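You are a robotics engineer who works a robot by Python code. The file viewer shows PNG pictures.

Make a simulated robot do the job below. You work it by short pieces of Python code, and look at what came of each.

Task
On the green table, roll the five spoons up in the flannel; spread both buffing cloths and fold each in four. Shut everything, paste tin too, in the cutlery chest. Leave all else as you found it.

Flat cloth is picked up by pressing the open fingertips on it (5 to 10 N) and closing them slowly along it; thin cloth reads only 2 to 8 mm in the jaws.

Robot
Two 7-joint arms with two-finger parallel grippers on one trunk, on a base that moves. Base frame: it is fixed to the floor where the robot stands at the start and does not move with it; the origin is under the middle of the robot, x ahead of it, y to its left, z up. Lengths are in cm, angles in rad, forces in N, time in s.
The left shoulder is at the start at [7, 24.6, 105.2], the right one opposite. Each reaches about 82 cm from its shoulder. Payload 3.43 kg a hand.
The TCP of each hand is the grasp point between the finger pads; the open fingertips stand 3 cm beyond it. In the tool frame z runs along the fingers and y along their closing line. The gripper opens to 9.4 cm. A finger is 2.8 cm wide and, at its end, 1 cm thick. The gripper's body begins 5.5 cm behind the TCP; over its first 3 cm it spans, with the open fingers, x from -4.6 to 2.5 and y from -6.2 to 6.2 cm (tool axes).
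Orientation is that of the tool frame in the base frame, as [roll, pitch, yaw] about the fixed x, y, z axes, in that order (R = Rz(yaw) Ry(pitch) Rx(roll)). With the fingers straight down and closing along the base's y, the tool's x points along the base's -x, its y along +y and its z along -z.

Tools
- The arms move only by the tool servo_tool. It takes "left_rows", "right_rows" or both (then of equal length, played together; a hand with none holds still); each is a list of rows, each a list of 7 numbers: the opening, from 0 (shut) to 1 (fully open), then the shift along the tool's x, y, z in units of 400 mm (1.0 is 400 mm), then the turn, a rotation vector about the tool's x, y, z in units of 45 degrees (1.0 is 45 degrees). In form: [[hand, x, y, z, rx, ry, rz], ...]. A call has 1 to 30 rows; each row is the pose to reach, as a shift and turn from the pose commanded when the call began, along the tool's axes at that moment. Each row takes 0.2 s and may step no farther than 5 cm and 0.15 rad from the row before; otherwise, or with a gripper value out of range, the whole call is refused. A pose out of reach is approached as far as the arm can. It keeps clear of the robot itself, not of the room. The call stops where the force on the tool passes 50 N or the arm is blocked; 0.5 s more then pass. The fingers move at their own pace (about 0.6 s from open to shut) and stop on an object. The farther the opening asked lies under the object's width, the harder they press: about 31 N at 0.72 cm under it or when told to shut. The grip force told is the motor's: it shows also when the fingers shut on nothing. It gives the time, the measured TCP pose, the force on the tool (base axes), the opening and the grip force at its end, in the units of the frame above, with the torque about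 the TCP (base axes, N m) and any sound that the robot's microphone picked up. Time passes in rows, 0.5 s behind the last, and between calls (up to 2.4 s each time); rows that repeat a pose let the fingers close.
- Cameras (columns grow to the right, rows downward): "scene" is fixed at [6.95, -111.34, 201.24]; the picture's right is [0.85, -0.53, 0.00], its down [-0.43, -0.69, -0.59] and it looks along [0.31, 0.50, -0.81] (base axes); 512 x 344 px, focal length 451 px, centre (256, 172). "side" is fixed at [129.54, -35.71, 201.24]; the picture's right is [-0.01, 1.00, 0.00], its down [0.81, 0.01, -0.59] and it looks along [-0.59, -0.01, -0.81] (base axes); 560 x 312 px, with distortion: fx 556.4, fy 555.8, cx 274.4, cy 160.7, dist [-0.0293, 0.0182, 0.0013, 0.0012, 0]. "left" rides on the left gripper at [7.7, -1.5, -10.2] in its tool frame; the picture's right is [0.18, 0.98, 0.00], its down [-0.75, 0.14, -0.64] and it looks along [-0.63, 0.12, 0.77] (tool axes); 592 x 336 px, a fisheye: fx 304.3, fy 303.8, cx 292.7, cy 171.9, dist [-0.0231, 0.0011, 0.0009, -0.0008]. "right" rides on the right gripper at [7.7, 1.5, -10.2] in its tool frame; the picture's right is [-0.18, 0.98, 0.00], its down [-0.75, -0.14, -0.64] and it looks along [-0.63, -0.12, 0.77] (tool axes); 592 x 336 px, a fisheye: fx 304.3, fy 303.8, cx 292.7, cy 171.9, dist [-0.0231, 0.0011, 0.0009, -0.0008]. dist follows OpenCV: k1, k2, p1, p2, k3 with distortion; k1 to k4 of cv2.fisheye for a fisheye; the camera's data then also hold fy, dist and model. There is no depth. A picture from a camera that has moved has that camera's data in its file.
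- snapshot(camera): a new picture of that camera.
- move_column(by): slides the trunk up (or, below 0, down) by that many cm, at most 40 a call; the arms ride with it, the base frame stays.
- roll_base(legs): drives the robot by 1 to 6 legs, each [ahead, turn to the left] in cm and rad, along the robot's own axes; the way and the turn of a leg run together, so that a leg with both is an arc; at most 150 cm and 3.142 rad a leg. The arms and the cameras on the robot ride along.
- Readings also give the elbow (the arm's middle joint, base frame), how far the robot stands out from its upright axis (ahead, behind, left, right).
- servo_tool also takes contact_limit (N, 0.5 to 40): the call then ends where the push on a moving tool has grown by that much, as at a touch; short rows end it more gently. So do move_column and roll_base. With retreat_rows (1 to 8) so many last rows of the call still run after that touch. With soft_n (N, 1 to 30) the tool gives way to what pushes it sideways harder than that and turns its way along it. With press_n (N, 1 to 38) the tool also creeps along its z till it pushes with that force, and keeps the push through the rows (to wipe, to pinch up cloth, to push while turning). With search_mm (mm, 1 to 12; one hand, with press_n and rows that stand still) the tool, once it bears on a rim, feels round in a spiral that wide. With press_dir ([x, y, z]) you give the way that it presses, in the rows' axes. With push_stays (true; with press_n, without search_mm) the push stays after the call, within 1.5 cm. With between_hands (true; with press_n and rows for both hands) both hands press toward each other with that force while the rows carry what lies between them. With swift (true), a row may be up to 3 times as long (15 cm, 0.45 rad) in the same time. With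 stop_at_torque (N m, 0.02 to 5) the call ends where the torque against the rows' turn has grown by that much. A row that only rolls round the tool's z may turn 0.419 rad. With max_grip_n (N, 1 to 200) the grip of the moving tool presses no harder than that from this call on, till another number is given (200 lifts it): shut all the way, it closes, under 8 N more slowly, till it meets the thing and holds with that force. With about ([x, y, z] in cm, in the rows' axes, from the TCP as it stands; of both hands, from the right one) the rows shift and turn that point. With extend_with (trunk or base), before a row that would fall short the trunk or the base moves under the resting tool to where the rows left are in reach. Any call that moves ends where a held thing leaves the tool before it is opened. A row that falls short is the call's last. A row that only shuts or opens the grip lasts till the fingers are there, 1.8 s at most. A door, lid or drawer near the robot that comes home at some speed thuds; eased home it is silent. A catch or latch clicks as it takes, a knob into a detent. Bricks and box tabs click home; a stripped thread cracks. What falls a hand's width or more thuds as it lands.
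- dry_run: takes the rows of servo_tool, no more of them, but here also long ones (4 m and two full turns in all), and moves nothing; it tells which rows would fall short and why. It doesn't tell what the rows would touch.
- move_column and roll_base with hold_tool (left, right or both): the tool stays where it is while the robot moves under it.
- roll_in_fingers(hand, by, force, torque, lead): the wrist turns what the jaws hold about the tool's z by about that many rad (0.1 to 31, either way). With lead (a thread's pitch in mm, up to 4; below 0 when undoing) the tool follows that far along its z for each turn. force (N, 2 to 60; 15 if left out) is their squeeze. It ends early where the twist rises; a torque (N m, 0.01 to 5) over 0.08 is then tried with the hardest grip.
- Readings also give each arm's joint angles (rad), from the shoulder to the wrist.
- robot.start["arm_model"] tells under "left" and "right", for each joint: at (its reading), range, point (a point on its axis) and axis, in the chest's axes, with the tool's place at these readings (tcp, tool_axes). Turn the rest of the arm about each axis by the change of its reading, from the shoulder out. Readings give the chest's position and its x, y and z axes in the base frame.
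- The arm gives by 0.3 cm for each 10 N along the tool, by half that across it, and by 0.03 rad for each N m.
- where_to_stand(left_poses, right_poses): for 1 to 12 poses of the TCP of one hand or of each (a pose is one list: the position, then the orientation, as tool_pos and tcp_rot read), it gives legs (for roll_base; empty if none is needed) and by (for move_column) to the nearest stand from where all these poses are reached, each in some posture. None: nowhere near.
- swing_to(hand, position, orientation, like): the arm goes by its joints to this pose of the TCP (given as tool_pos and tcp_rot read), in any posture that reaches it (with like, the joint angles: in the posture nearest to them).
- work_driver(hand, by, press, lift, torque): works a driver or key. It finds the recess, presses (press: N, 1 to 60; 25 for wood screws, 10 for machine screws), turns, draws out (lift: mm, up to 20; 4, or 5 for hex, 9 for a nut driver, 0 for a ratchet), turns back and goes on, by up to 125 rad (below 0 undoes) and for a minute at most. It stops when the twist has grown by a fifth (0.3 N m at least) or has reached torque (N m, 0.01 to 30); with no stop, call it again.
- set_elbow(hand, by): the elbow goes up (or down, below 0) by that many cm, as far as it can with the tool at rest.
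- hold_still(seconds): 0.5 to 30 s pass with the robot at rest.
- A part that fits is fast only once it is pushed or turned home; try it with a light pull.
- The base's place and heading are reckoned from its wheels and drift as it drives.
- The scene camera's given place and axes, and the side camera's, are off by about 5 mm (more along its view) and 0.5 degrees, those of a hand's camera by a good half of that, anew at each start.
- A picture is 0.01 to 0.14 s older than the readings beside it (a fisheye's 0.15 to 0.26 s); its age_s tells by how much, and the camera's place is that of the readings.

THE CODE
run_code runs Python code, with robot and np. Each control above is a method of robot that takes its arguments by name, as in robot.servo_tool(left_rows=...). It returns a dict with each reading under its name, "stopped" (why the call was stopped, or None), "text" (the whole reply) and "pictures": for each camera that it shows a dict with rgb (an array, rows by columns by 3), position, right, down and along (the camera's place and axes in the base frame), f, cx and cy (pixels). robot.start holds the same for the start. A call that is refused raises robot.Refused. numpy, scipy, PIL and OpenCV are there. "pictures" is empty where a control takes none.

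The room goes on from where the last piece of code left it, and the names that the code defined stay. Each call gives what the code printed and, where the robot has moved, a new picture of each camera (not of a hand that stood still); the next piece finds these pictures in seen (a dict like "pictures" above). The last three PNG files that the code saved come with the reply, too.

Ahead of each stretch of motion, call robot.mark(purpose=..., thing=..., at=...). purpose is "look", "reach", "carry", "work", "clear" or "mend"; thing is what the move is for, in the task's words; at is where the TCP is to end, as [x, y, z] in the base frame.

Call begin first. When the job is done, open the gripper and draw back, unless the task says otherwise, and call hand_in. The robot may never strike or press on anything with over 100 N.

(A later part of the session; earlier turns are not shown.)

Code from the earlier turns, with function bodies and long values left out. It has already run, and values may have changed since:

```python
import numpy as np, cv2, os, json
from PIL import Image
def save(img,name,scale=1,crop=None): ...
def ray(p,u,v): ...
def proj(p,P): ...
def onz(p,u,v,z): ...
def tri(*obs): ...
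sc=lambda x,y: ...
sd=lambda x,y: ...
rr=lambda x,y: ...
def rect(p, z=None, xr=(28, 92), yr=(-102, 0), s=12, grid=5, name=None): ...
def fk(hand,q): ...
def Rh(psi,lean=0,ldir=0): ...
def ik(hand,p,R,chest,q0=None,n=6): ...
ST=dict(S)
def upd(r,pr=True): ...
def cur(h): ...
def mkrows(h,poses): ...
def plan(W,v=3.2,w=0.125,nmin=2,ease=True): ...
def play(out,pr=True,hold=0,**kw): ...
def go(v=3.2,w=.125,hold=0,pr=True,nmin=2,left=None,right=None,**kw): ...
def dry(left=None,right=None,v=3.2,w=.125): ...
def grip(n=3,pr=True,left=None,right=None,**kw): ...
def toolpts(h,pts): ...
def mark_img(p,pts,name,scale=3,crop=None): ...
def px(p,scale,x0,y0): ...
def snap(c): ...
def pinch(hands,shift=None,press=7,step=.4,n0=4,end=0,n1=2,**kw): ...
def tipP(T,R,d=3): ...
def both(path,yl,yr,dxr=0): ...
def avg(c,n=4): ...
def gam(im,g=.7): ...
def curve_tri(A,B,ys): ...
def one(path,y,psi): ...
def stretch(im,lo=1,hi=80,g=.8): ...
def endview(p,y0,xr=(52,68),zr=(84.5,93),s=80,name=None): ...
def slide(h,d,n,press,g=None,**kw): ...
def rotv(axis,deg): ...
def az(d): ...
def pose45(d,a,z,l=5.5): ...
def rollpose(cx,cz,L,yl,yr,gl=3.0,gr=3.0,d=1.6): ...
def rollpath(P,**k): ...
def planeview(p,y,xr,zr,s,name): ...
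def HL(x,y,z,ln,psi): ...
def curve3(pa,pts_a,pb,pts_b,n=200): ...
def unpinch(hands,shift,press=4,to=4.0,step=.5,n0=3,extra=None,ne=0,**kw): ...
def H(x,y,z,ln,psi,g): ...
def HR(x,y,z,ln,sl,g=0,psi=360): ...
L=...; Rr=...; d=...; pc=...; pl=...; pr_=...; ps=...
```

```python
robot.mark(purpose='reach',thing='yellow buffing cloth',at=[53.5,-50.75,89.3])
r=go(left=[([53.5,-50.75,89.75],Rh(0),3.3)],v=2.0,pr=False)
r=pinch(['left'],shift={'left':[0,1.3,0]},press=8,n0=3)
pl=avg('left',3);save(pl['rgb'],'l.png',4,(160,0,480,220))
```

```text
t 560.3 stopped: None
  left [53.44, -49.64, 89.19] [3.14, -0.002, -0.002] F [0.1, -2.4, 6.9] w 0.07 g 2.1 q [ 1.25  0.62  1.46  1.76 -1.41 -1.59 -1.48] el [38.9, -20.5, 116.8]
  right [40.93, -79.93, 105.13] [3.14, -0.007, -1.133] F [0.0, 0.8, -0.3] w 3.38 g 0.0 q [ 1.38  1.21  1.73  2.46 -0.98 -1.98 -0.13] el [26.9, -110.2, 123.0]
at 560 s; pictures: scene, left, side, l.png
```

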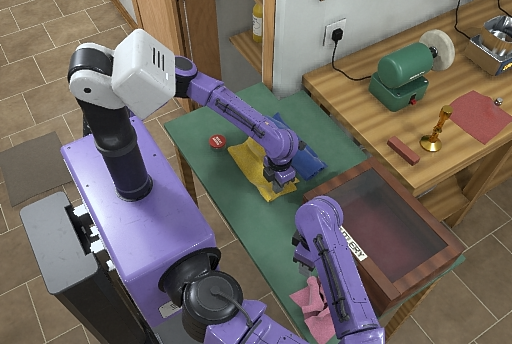

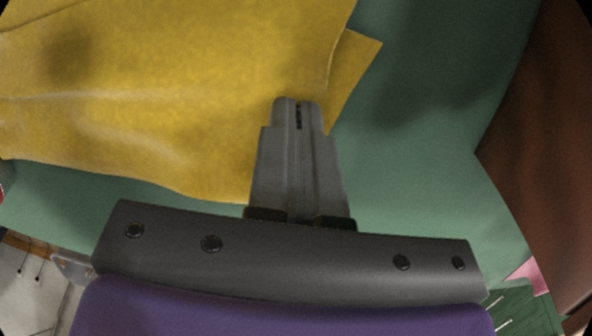

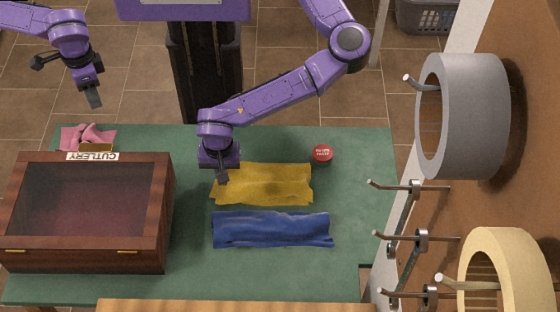

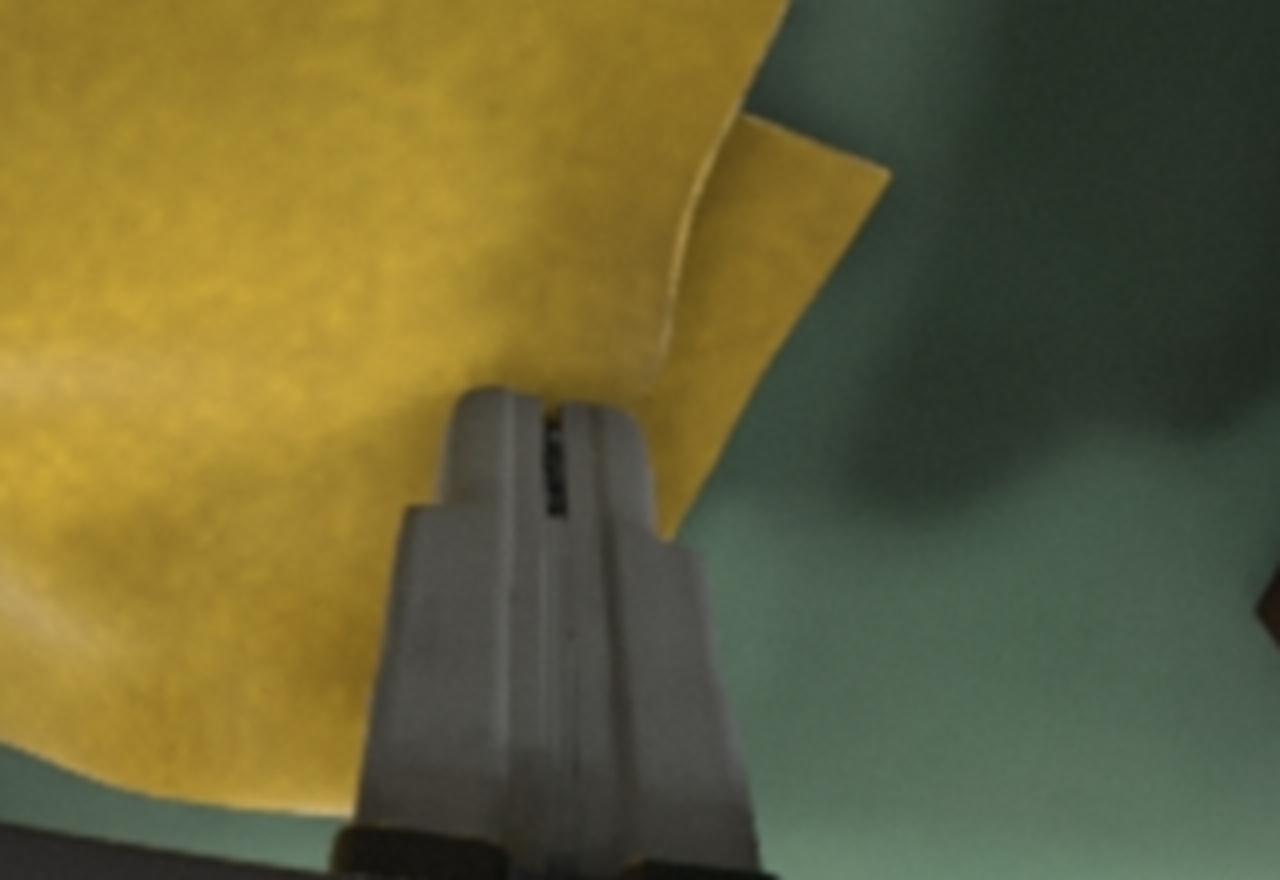

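```python
robot.mark(purpose='mend',thing='yellow buffing cloth',at=[53.3,-40.5,94])
L=[([53.4,-49.6,91.5],Rh(0),1.3),([52,-44,97],Rh(10),3.3),([49,-32,102],Rh(45),3.3),([46,-23,104],Rh(80),3.3)]
Rr=[([41,-79.5,105],Rh(285),3.6),([42,-73,104],Rh(260),4.5),([47,-57,101],Rh(220),6.0),([52.5,-41.5,95],Rh(180),7.0)]
d=dry(left=L,right=Rr,w=.14)
if 'every row is in reach' in d['text']:
    r=go(left=L,right=Rr,v=3.4,w=.14,hold=1)
    ps=avg('side',3);pc=avg('scene',3);pl=avg('left',3); pr_=avg('right',3)
    rect(ps,z=86.4,xr=(40,66),yr=(-58,-24),s=26,grid=2,name='s.png')
    rect(pr_,z=86.4,xr=(44,64),yr=(-56,-24),s=34,grid=1,name='r.png')
```

```text
17 rows; every row is in reach
t 565.5 stopped: None
  left [46.24, -22.89, 103.86] [-3.136, 0.002, 1.389] F [-0.3, 0.1, -0.1] w 3.38 g 0.0 q [ 1.62  1.59  1.46  2.21 -1.02 -1.84 -0.55] el [17.5, -5.8, 124.7]
  right [52.65, -41.45, 95.08] [3.14, -0.004, 3.138] F [-0.1, 0.2, 0.6] w 7.08 g 0.0 q [ 1.41 -0.32  1.41  0.96 -1.13 -1.67  1.79] el [40.7, -72.2, 120.2]
at 566 s; pictures: scene, right, left, side, s.png, r.png
```

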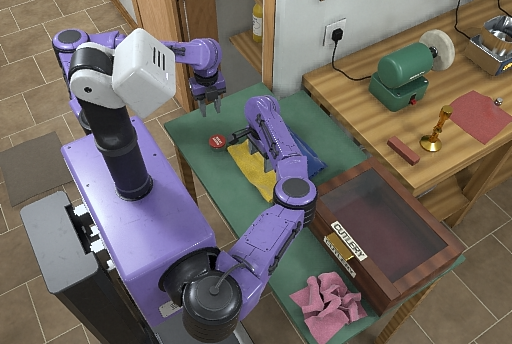

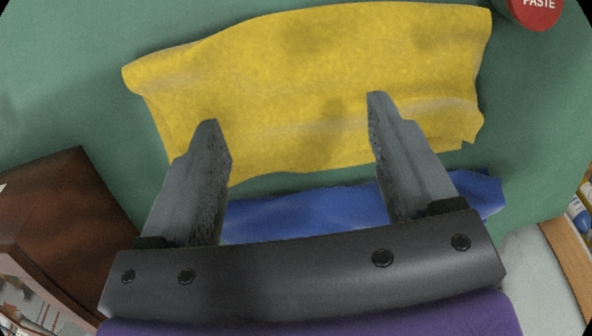

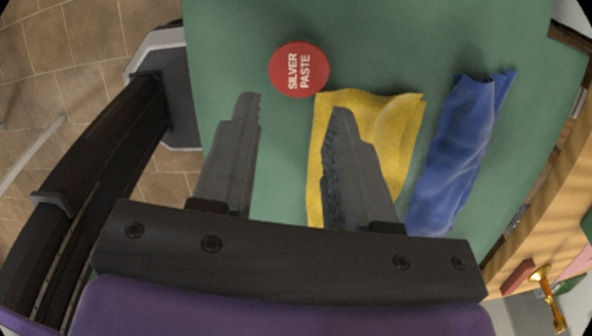

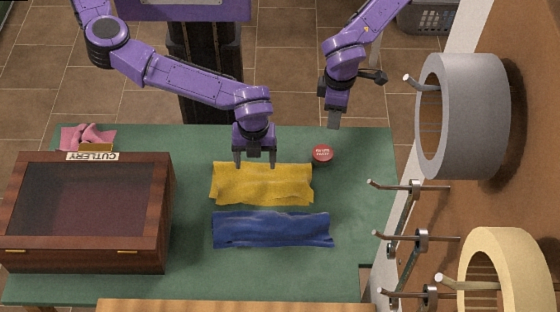

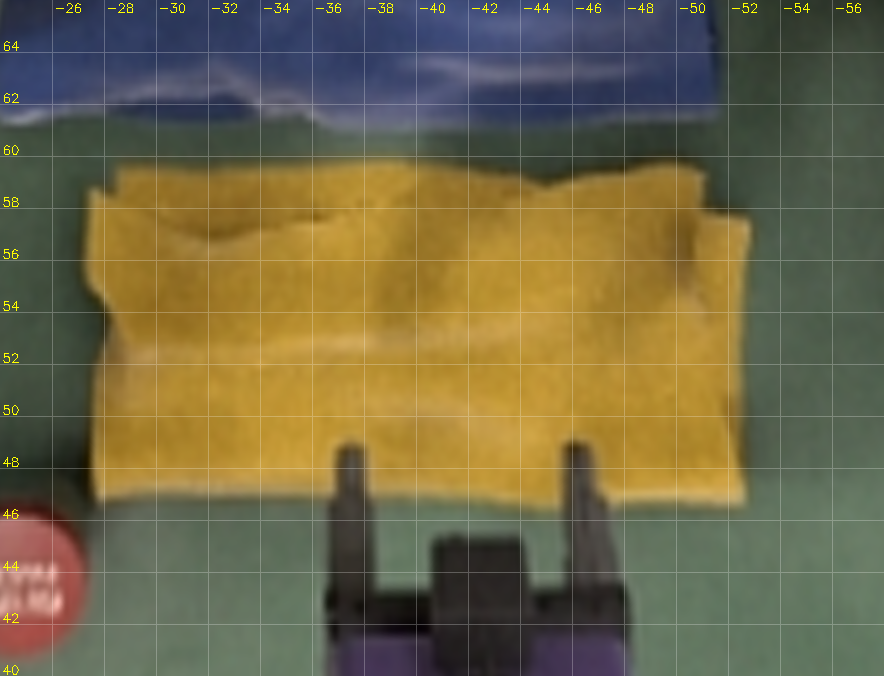

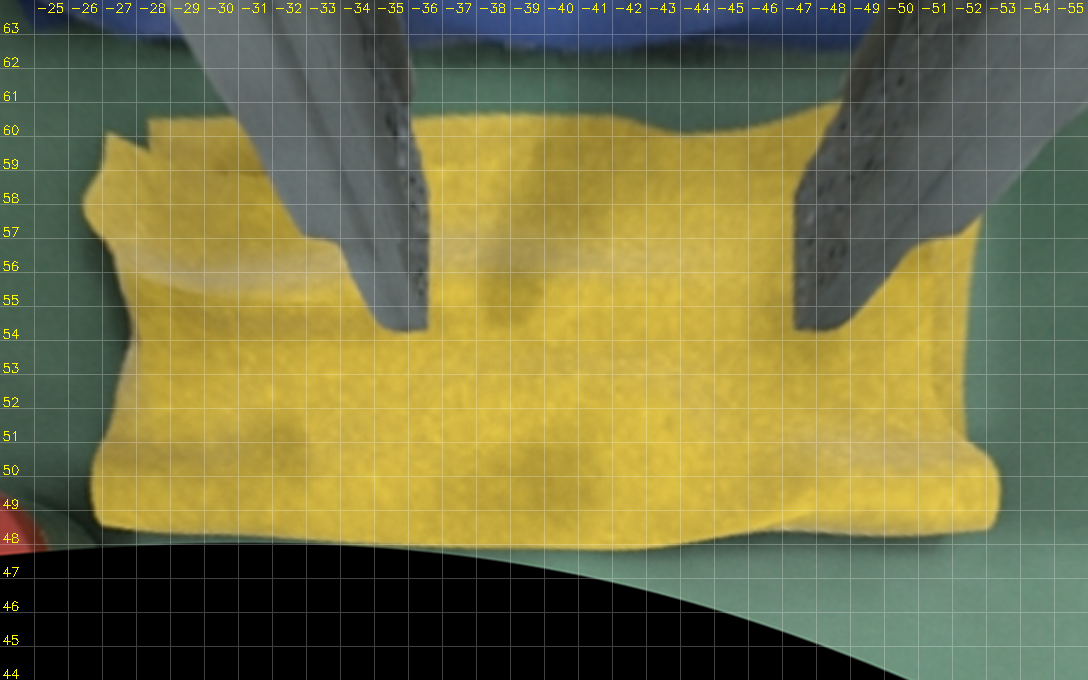

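```python
robot.mark(purpose='reach',thing='yellow buffing cloth',at=[53.8,-39.85,89.3])
Rr=[([53.8,-39.85,91.5],Rh(180),7.0),([53.8,-39.85,89.8],Rh(180),7.0)]
d=dry(right=Rr+[([53.8,-39.85,88.8],Rh(180),7.0)])
if 'every row is in reach' in d['text']:
    r=go(right=Rr,v=2.0,pr=False)
    r=pinch(['right'],press=8,n0=3,step=.55)
    pr_=avg('right',3);save(pr_['rgb'],'rr.png',2);ps=avg('side',3)
    rect(ps,z=86.4,xr=(40,66),yr=(-58,-24),s=26,grid=2,name='s.png')
```

```text
4 rows; right hand would fall short: row 2, 3, 4 (row 2: the arm would meet the robot's body; short by 1.5 cm and 0.0 rad; the last pose is in reach with the trunk moved by -10.0 cm; with extend_with the robot looks for a place from which the rows are in reach)
at 566 s; pictures: scene, side
```

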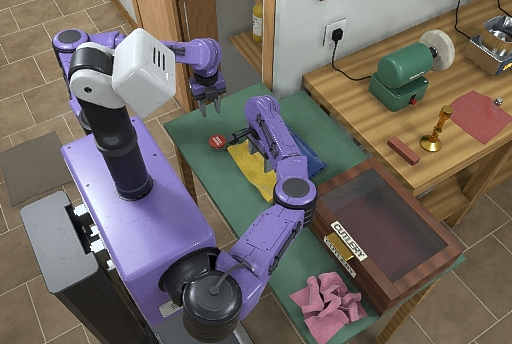

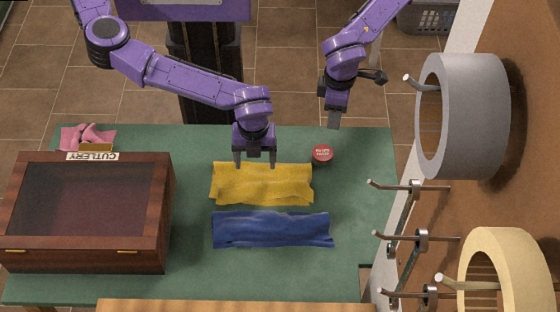

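```python
for z in (99,97,95,94,93):
    d=dry(right=[([53.8,-39.85,z],Rh(180),7.0)])
print(ST.get('chest_position'),[k for k in ST if 'chest' in k or 'column' in k])
print(robot.where_to_stand(right_poses=[[53.8,-39.85,88.8,3.1416,0,3.1416]])['text'][:400])
```

```text
3 rows; every row is in reach
3 rows; every row is in reach
3 rows; right hand would fall short: row 3 (row 3: the arm would meet the robot's body; short by 0.4 cm and 0.0 rad; the last pose is in reach with the trunk moved by -5.0 cm; with extend_with the robot looks for a place from which the rows are in reach)
3 rows; right hand would fall short: row 3 (row 3: joint 2 at its end (1 is at the shoulder); short by 0.5 cm and 0.0 rad; the last pose is in reach with the trunk moved by -5.0 cm; with extend_with the robot looks for a place from which the rows are in reach)
3 rows; right hand would fall short: row 3 (row 3: joint 2 at its end (1 is at the shoulder); short by 0.9 cm and 0.0 rad; the last pose is in reach with the trunk moved by -5.0 cm; with extend_with the robot looks for a place from which the rows are in reach)
None ['chest position', 'chest axes']
legs: [[0.0, 0.785], [10.61, 0.0], [0.0, -0.785]]
by: -10.0
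at 566 s; pictures: scene, side
```

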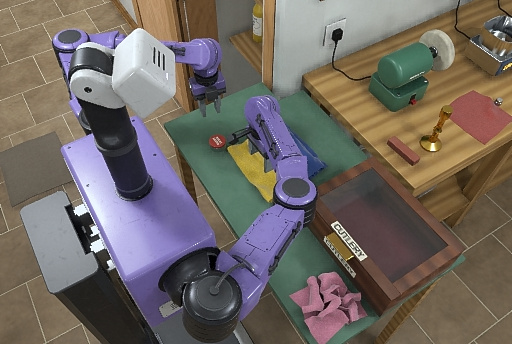

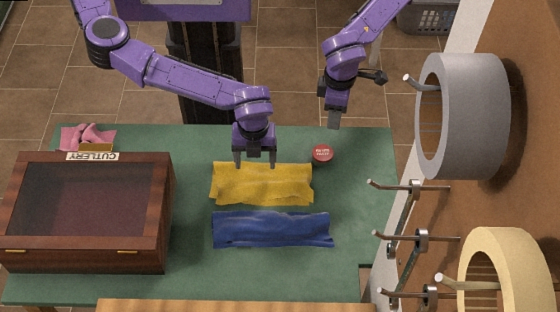

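```python
r=upd(robot.move_column(by=-9,hold_tool='both'));print(ST['chest position'])
Rr=[([53.8,-39.85,91.5],Rh(180),7.0),([53.8,-39.85,89.8],Rh(180),7.0)]
d=dry(right=Rr+[([53.8,-39.85,88.8],Rh(180),7.0)])
if 'every row is in reach' in d['text']:
    r=go(right=Rr,v=2.0,pr=True)
    r=pinch(['right'],press=8,n0=3,step=.55)
    pr_=avg('right',3);save(pr_['rgb'],'rr.png',2);ps=avg('side',3)
    rect(ps,z=86.4,xr=(40,66),yr=(-58,-24),s=26,grid=2,name='s.png')
```

```text
t 567.4 stopped: None
  left [46.23, -22.89, 103.86] [-3.138, 0.002, 1.389] F [-0.5, -0.1, -0.3] w 3.38 g 0.0 q [ 1.55  1.57  1.8   2.19 -0.69 -2.17 -0.36] el [18.0, -5.8, 116.8]
  right [52.7, -41.43, 95.13] [3.14, -0.002, 3.138] F [0.0, 0.5, 0.2] w 7.08 g 0.1 q [ 1.55 -0.29  1.52  1.03 -0.98 -1.85  1.9 ] el [41.4, -73.1, 115.6]
[7.72, -59.28, 116.2]
4 rows; every row is in reach
t 569.4 stopped: None
  left [46.23, -22.91, 103.79] [-3.136, 0.002, 1.391] F [-0.5, -0.5, -0.1] w 3.38 g 0.0 q [ 1.55  1.57  1.8   2.18 -0.69 -2.17 -0.36] el [18.0, -5.8, 116.8]
  right [53.78, -39.84, 89.76] [-3.141, -0.003, -3.138] F [0.1, 0.7, 0.6] w 6.99 g 0.2 q [ 1.44 -0.4   1.48  0.82 -1.08 -1.76  1.77] el [39.8, -70.1, 112.6]
t 573.3 stopped: None
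  left [46.16, -22.91, 103.82] [-3.138, 0.002, 1.391] F [-1.0, -0.1, -0.3] w 3.38 g 0.0 q [ 1.55  1.57  1.8   2.18 -0.69 -2.17 -0.36] el [18.0, -5.8, 116.8]
  right [53.67, -39.8, 89.2] [3.136, 0.003, -3.138] F [0.7, 2.5, 9.2] w 1.08 g 28.3 q [ 1.44 -0.4   1.46  0.83 -1.09 -1.73  1.76] el [39.8, -70.2, 112.5]
at 573 s; pictures: scene, right, side, rr.png, s.png
```

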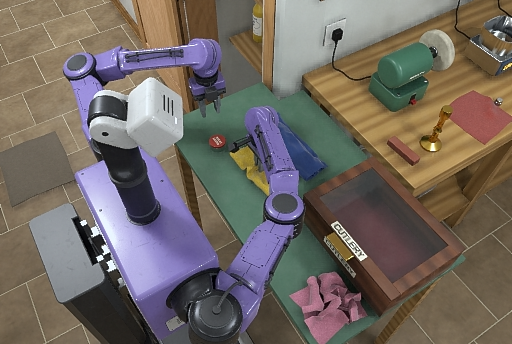

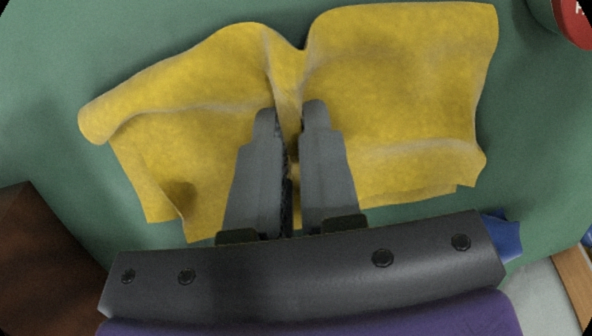

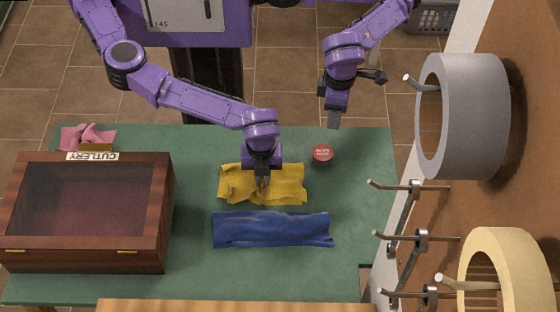

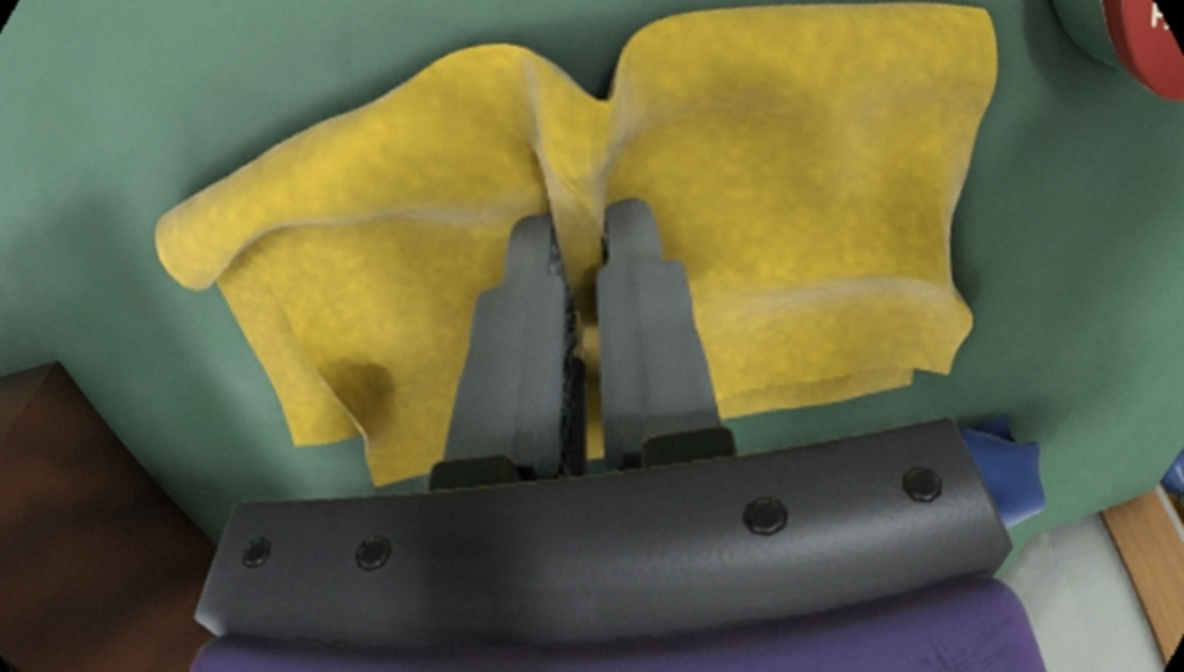

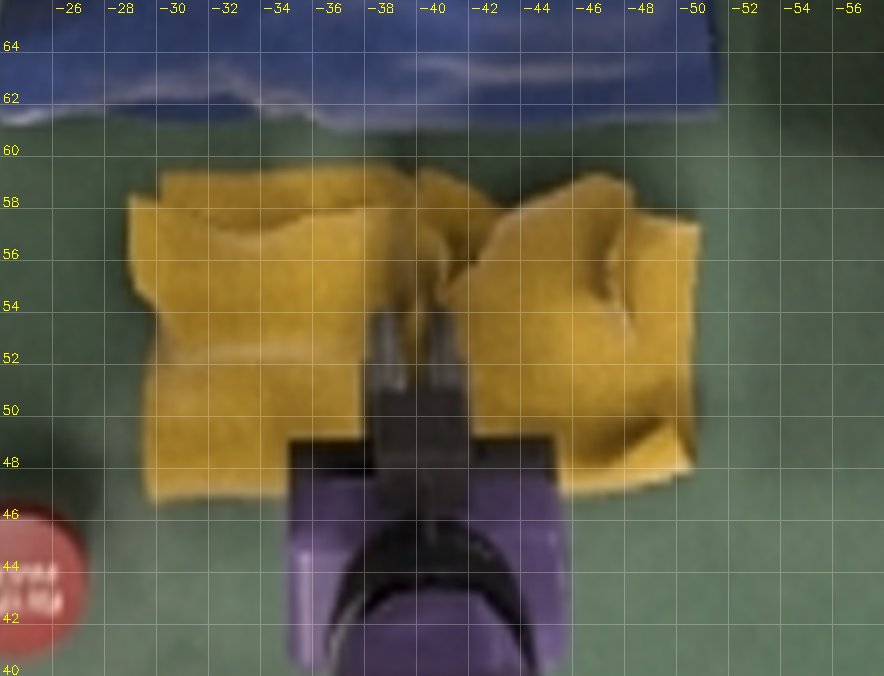

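```python
robot.mark(purpose='work',thing='yellow buffing cloth',at=[43,-47,101.5])
Rr=[HR(53,-40.2,92,0,0,0,180),HR(49.5,-42.5,97.8,0,0,0,180),HR(43.2,-47,98.6,0,0,0,180)]
d=dry(right=Rr)
if 'every row is in reach' in d['text']:
    r=go(right=Rr,v=2.6,hold=2)
    ps=avg('side',3);pc=avg('scene',3);pl=avg('left',3); pr_=avg('right',3)
    save(ps['rgb'],'side.png',7,(180,70,290,180));save(pc['rgb'],'scene.png',7,(200,130,310,230));save(pr_['rgb'],'rr.png',2)
```

```text
8 rows; every row is in reach
t 575.8 stopped: None
  left [46.22, -22.91, 103.78] [-3.136, 0.003, 1.389] F [-0.6, 0.0, -0.1] w 3.38 g 0.0 q [ 1.55  1.57  1.8   2.18 -0.69 -2.17 -0.36] el [18.0, -5.8, 116.8]
  right [43.29, -47.0, 101.28] [-3.138, -0.002, -3.14] F [0.4, 0.6, -0.2] w 1.06 g 27.0 q [ 1.73 -0.03  1.56  1.63 -0.81 -1.88  2.25] el [43.0, -80.5, 120.7]
at 576 s; pictures: scene, right, side, side.png, scene.png, rr.png
```

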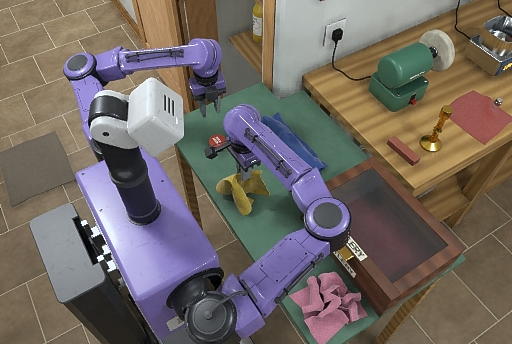

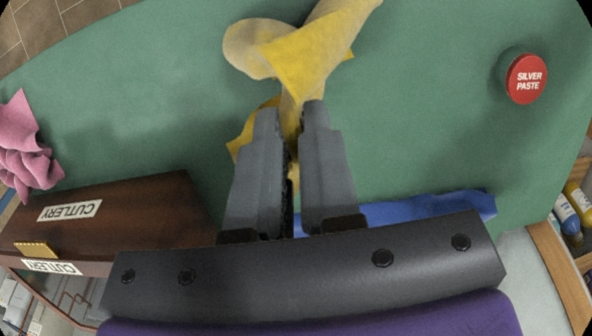

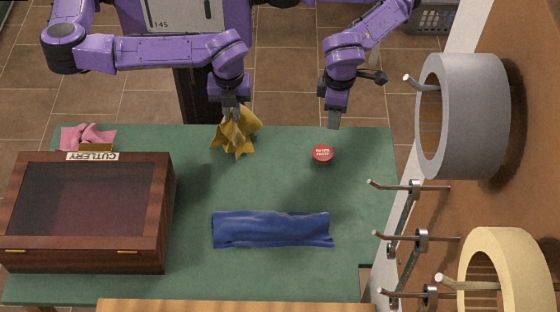

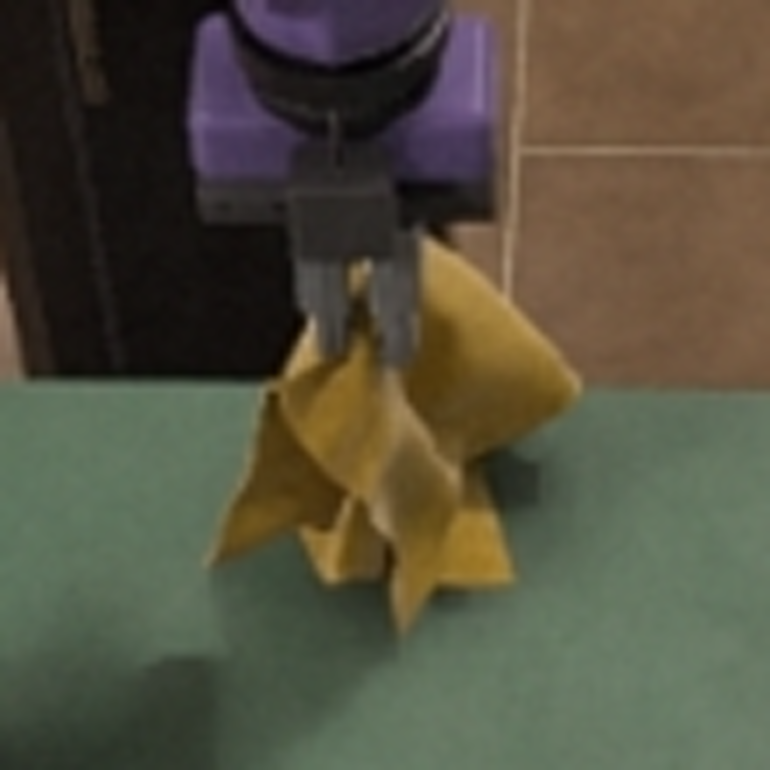

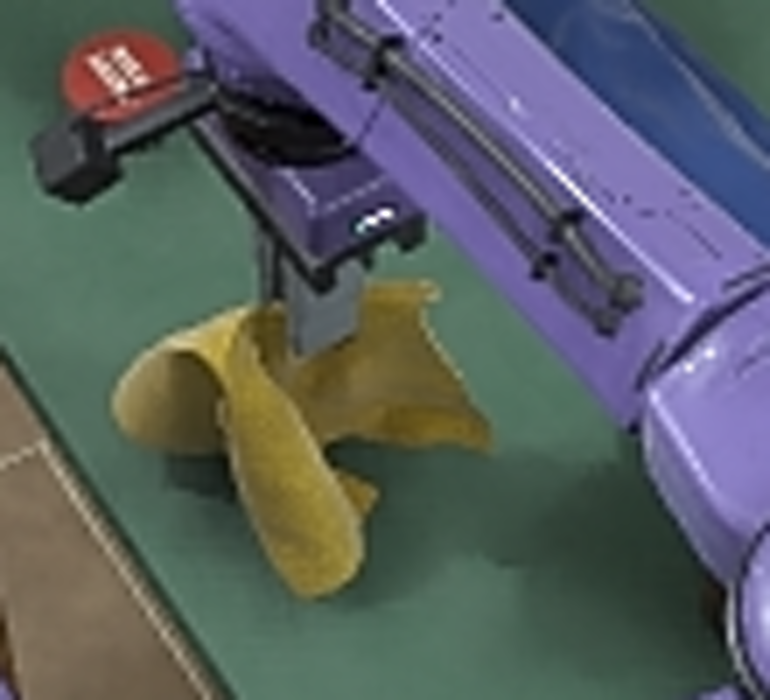

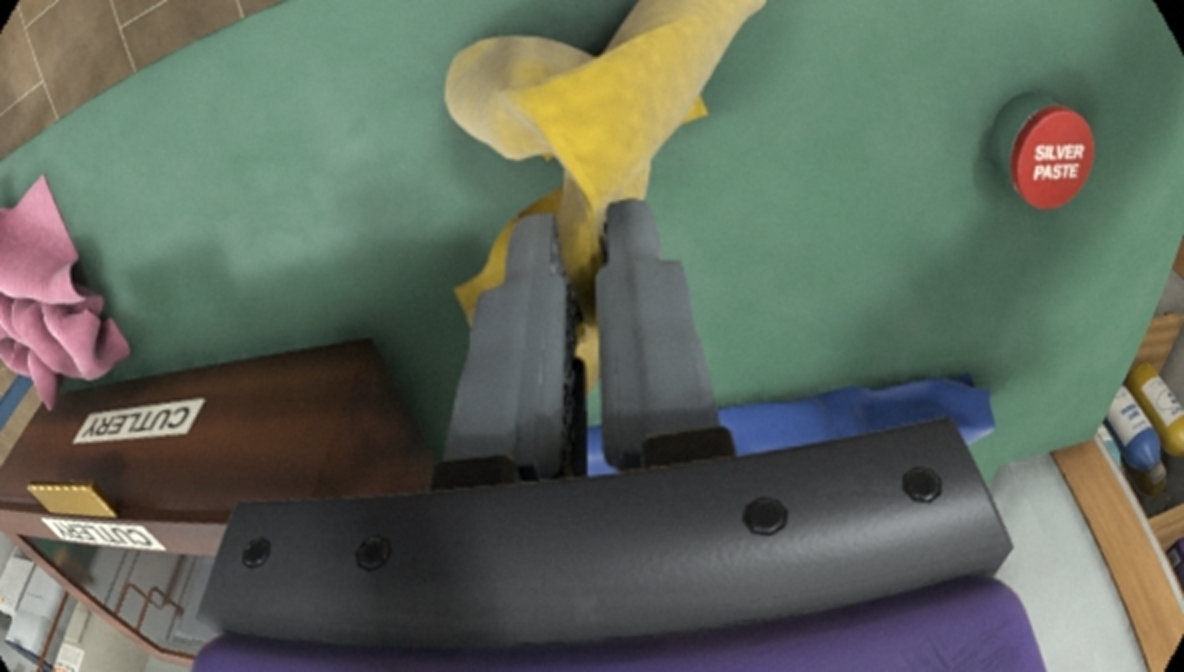

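```python
ps=avg('side',8);pc=avg('scene',8);pl=avg('left',4)
save(gam(ps['rgb'],.8) if False else ps['rgb'],'side.png',12,(200,95,275,170));save(pc['rgb'],'scene.png',12,(208,155,283,225));save(pl['rgb'],'l.png',2)
```

```text
at 576 s; pictures: side.png, scene.png, l.png
```

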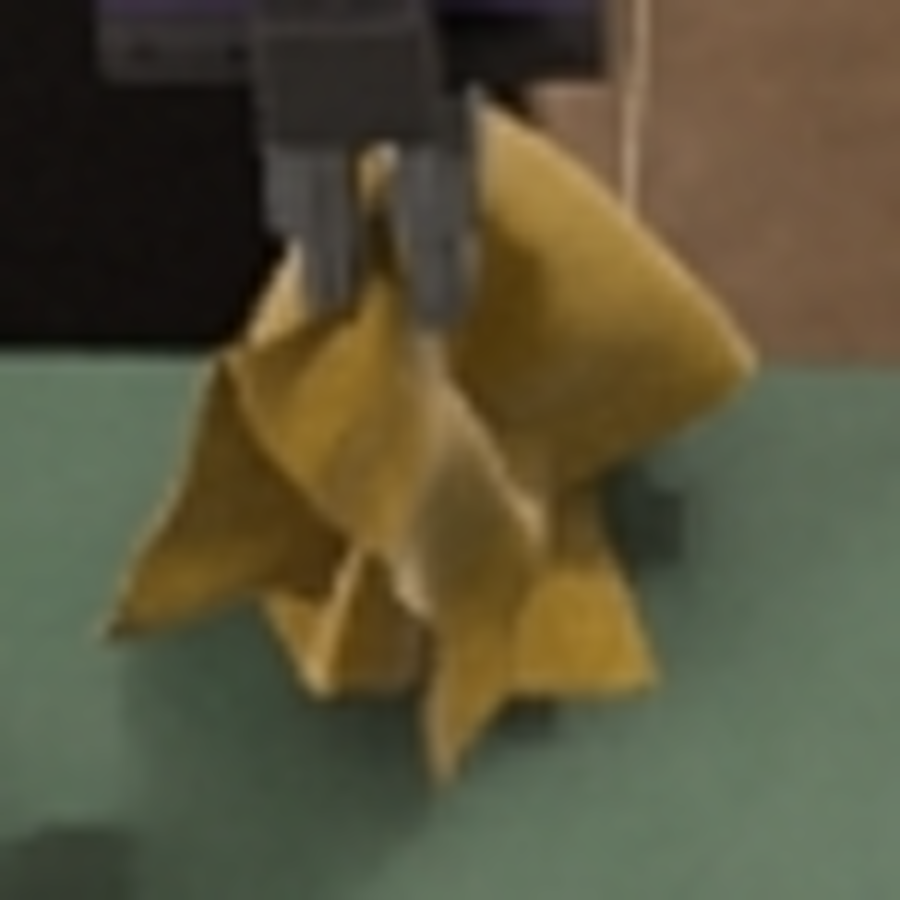

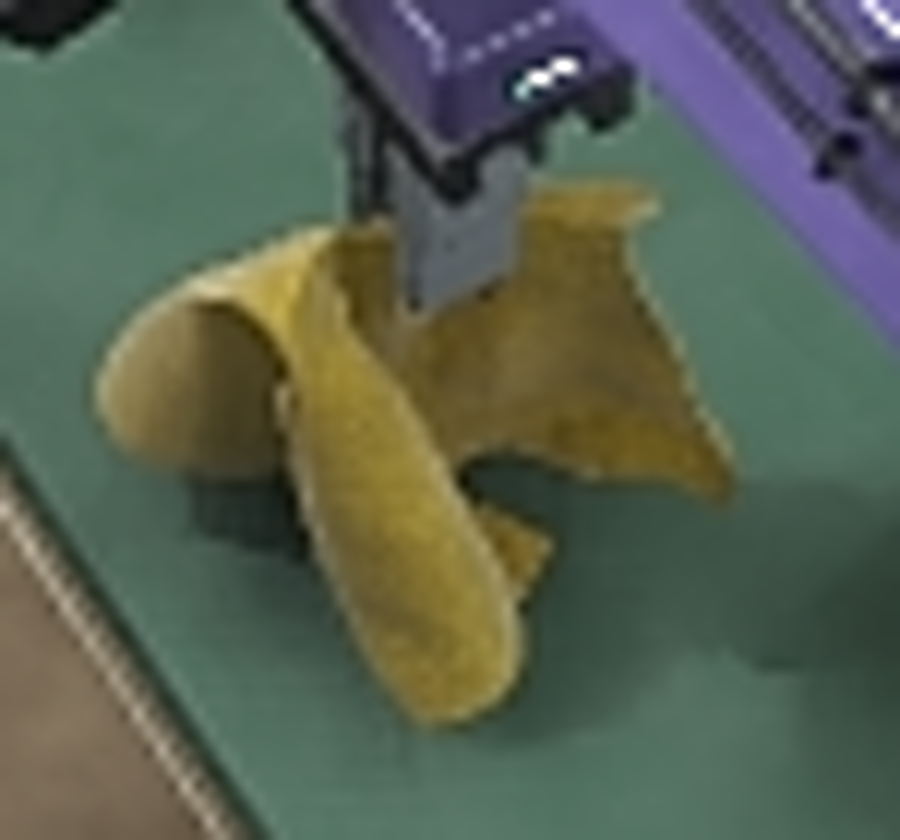

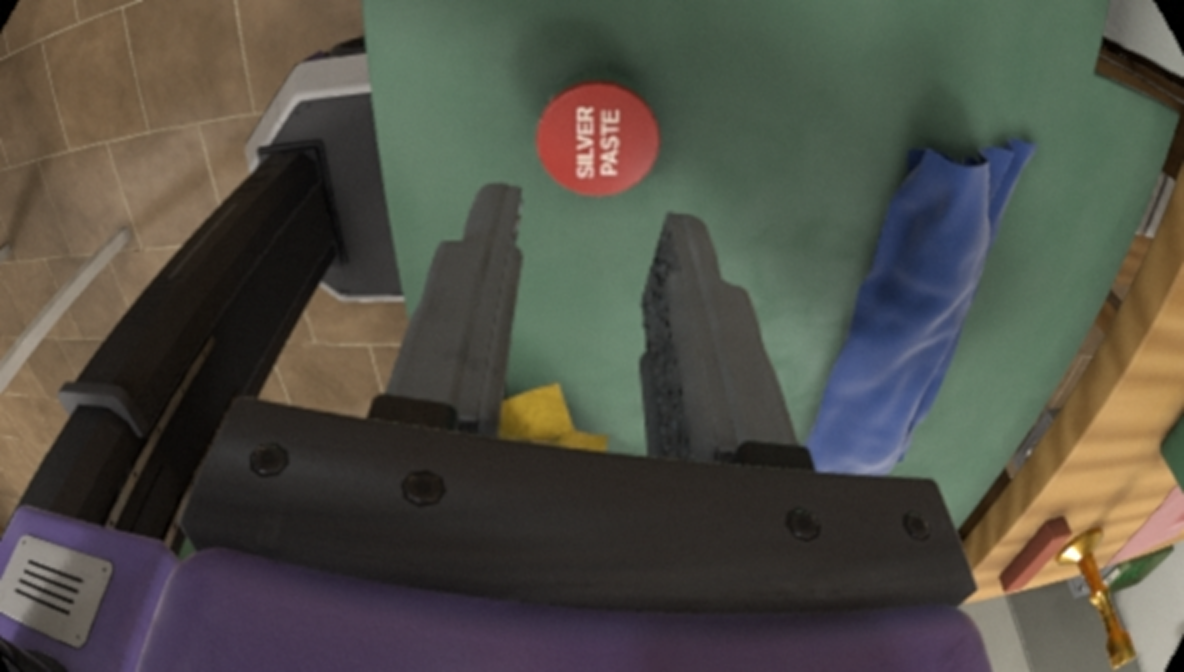

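```python
s=px(ps,12,200,95);c=px(pc,12,208,155)
S={'a(110,635)':(110,635),'b(325,692)':(325,692),'c(445,790)':(445,790),'d(655,682)':(655,682),'e(752,365)':(752,365),'f(228,355)':(228,355),'g(430,612)':(430,612)}
Cc={'p(733,497)':(733,497),'q(553,543)':(553,543),'r(655,205)':(655,205),'s(440,725)':(440,725),'t(100,390)':(100,390),'u(630,238)':(630,238)}
for k,v in S.items():
    for k2,v2 in Cc.items():
        X,e=tri(s(*v),c(*v2))
        if e[0]<.45: print(k,k2,X,e)
print('d left',tri(s(655,682),(pl,279,192)), 'c left',tri(s(445,790),(pl,304,218)))
print('d right',tri(s(655,682),(pr_,353,56)),'a right',tri(s(110,635),(pr_,227,145)),'e',tri(s(752,365),(pr_,383,0)))
```

```text
a(110,635) p(733,497) [ 47.08 -53.28  92.36] [0.25, 0.25]
b(325,692) q(553,543) [ 44.51 -49.34  87.1 ] [0.17, 0.17]
b(325,692) s(440,725) [ 40.83 -49.87  82.22] [0.12, 0.12]
c(445,790) r(655,205) [ 50.4  -45.66  92.33] [0.44, 0.44]
e(752,365) t(100,390) [ 36.71 -40.39  88.77] [0.16, 0.16]
f(228,355) r(655,205) [ 46.71 -50.2  100.93] [0.25, 0.25]
f(228,355) u(630,238) [ 46.05 -50.27 100.17] [0.21, 0.21]
g(430,612) u(630,238) [ 48.17 -46.66  94.51] [0.41, 0.41]
d left (array([ 44.15, -41.91,  86.52]), [0.53, 0.53]) c left (array([ 47.45, -46.22,  87.06]), [0.51, 0.51])
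d right (array([ 44.04, -42.13,  87.13]), [0.04, 0.04]) a right (array([ 47.32, -52.92,  92.85]), [0.09, 0.09]) e (array([ 38.73, -40.19,  91.34]), [0.03, 0.03])
at 576 s; pictures: none, as the robot has not moved
```

```python
robot.mark(purpose='work',thing='yellow buffing cloth',at=[42.3,-72,89.7])
Rr=[HR(47.5,-48.5,99.3,0,0,0,180),HR(46.3,-53.5,94.3,0,-8,0,180),HR(44.5,-59.5,90.6,0,-16,0,180),HR(43.1,-65.5,88.4,0,-22,0,180),HR(42.3,-70.5,87.3,0,-25,0,180)]
d=dry(right=Rr)
if 'every row is in reach' in d['text']:
    r=go(right=Rr,v=2.4,hold=2)
    ps=avg('side',4);pc=avg('scene',4);pr_=avg('right',3)
    save(ps['rgb'],'side.png',8,(110,90,220,180));save(pc['rgb'],'scene.png',7,(220,180,330,290));save(pr_['rgb'],'rr.png',2)
```

```text
12 rows; every row is in reach
t 579.7 stopped: None
  left [46.22, -22.93, 103.8] [-3.136, 0.002, 1.391] F [-0.5, 0.0, 0.1] w 3.38 g 0.0 q [ 1.55  1.57  1.8   2.19 -0.69 -2.17 -0.36] el [18.0, -5.8, 116.8]
  right [42.2, -71.79, 90.05] [2.705, -0.002, -3.142] F [0.4, 1.2, -0.1] w 1.03 g 26.4 q [ 1.18  1.17  1.66  2.36 -1.34 -1.28  1.49] el [27.3, -109.6, 111.0]
at 580 s; pictures: scene, right, side, side.png, scene.png, rr.png
```

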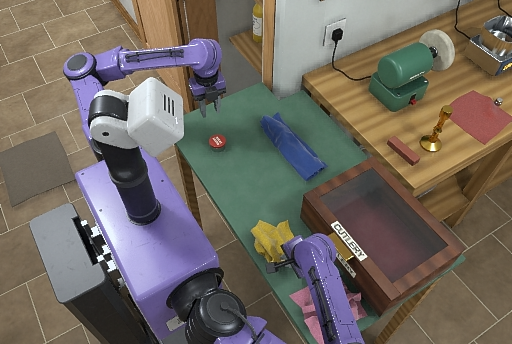

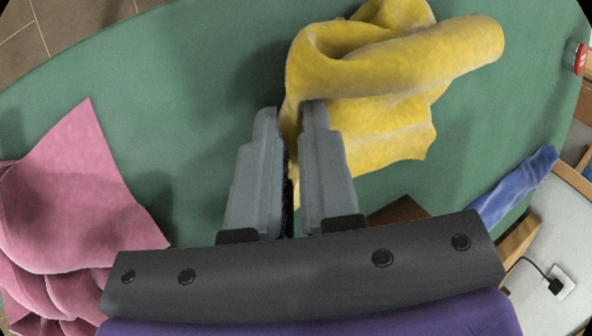

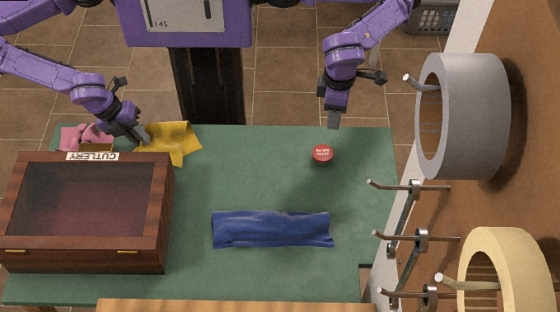

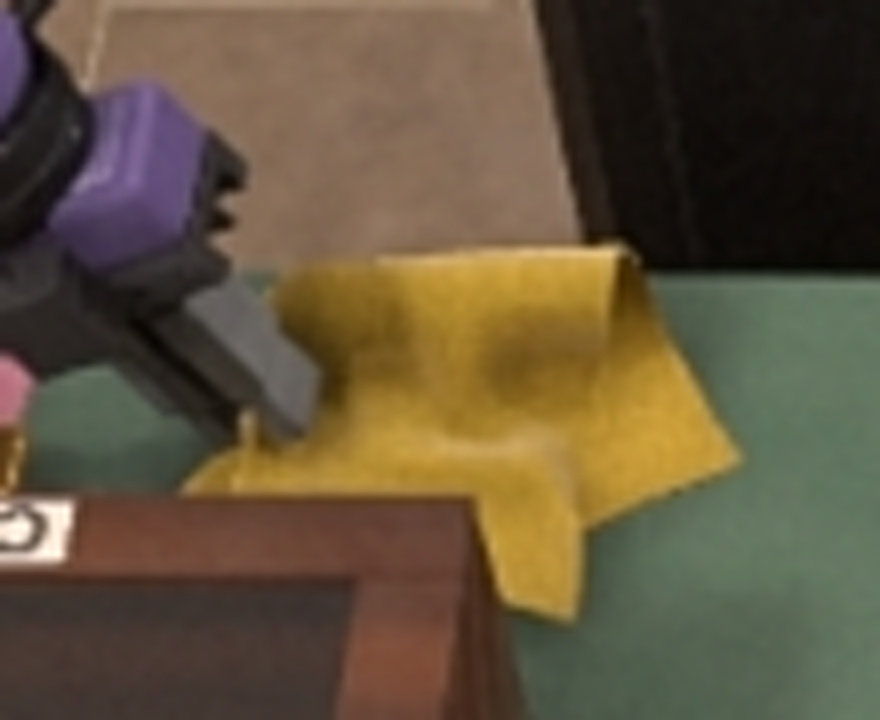

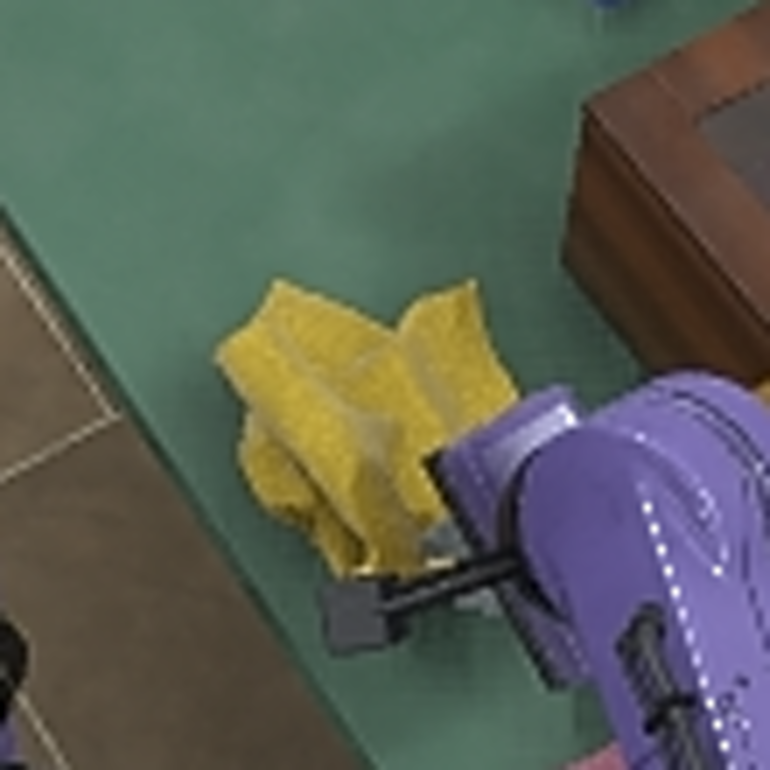

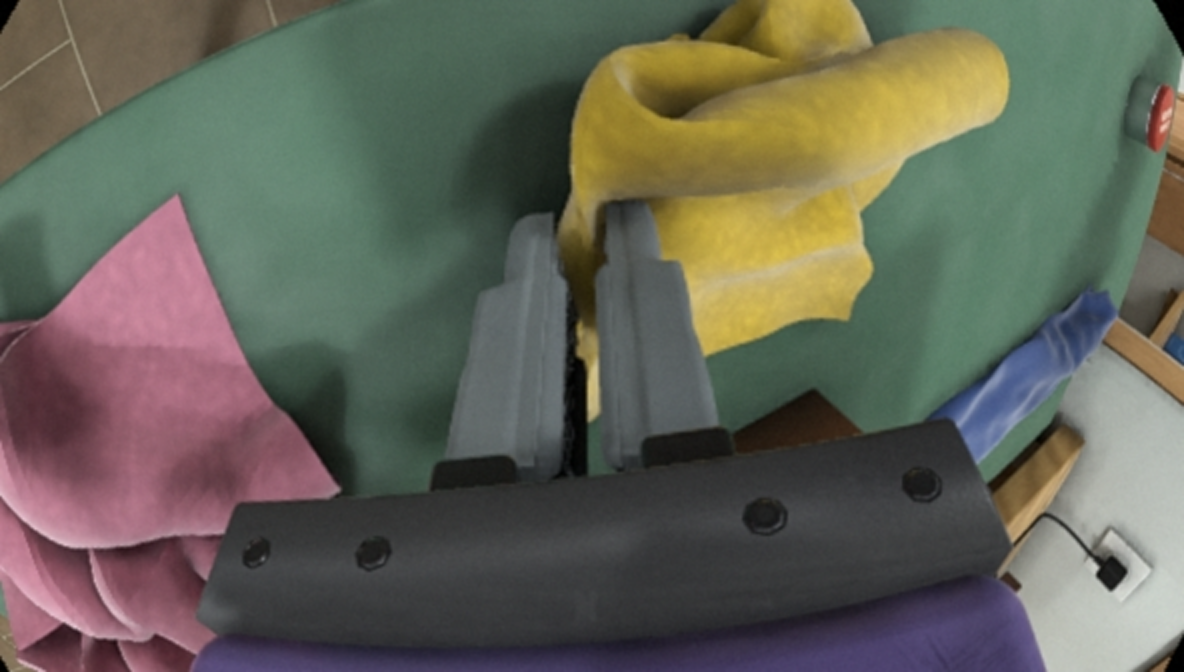

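```python
robot.mark(purpose='mend',thing='yellow buffing cloth',at=[45,-67,98])
r=grip(2,pr=False,right=3.3)
Rr=[HR(42.3,-71.8,90.5,0,-20,3.3,180),HR(43.5,-70,95,0,-8,3.3,180),HR(45.5,-66,96,0,0,3.3,180)]
L=[([46,-30,103],Rh(70),3.3),([45.5,-42,101],Rh(45),3.3),([44.5,-49,99],Rh(21),3.3)]
d=dry(left=L,right=Rr)
if 'every row is in reach' in d['text']:
    r=go(left=L,right=Rr,v=3.2,hold=2)
    ps=avg('side',4);pc=avg('scene',4);pr_=avg('right',3);pl=avg('left',3)
    a=rect(pl,z=86.3,xr=(33,55),yr=(-76,-52),s=30,grid=2);b=rect(pr_,z=86.3,xr=(33,55),yr=(-76,-52),s=30,grid=2)
    Image.fromarray(np.hstack([a,b])).save('r.png');save(pl['rgb'],'l.png',2);save(pr_['rgb'],'rr.png',2)
```

```text
11 rows; every row is in reach
t 583.1 stopped: None
  left [44.61, -49.01, 98.91] [-3.133, -0.005, 0.372] F [-0.5, 0.3, -0.1] w 3.38 g 0.1 q [ 1.44  0.78  1.75  2.23 -0.87 -2.11 -0.6 ] el [37.6, -16.6, 113.8]
  right [45.47, -66.01, 99.03] [3.141, 0.0, 3.14] F [-0.1, 0.4, 0.3] w 3.33 g 0.1 q [ 1.61  0.64  1.58  2.12 -0.89 -1.93  2.1 ] el [39.4, -99.0, 117.4]
at 583 s; pictures: scene, right, left, side, r.png, l.png, rr.png
```

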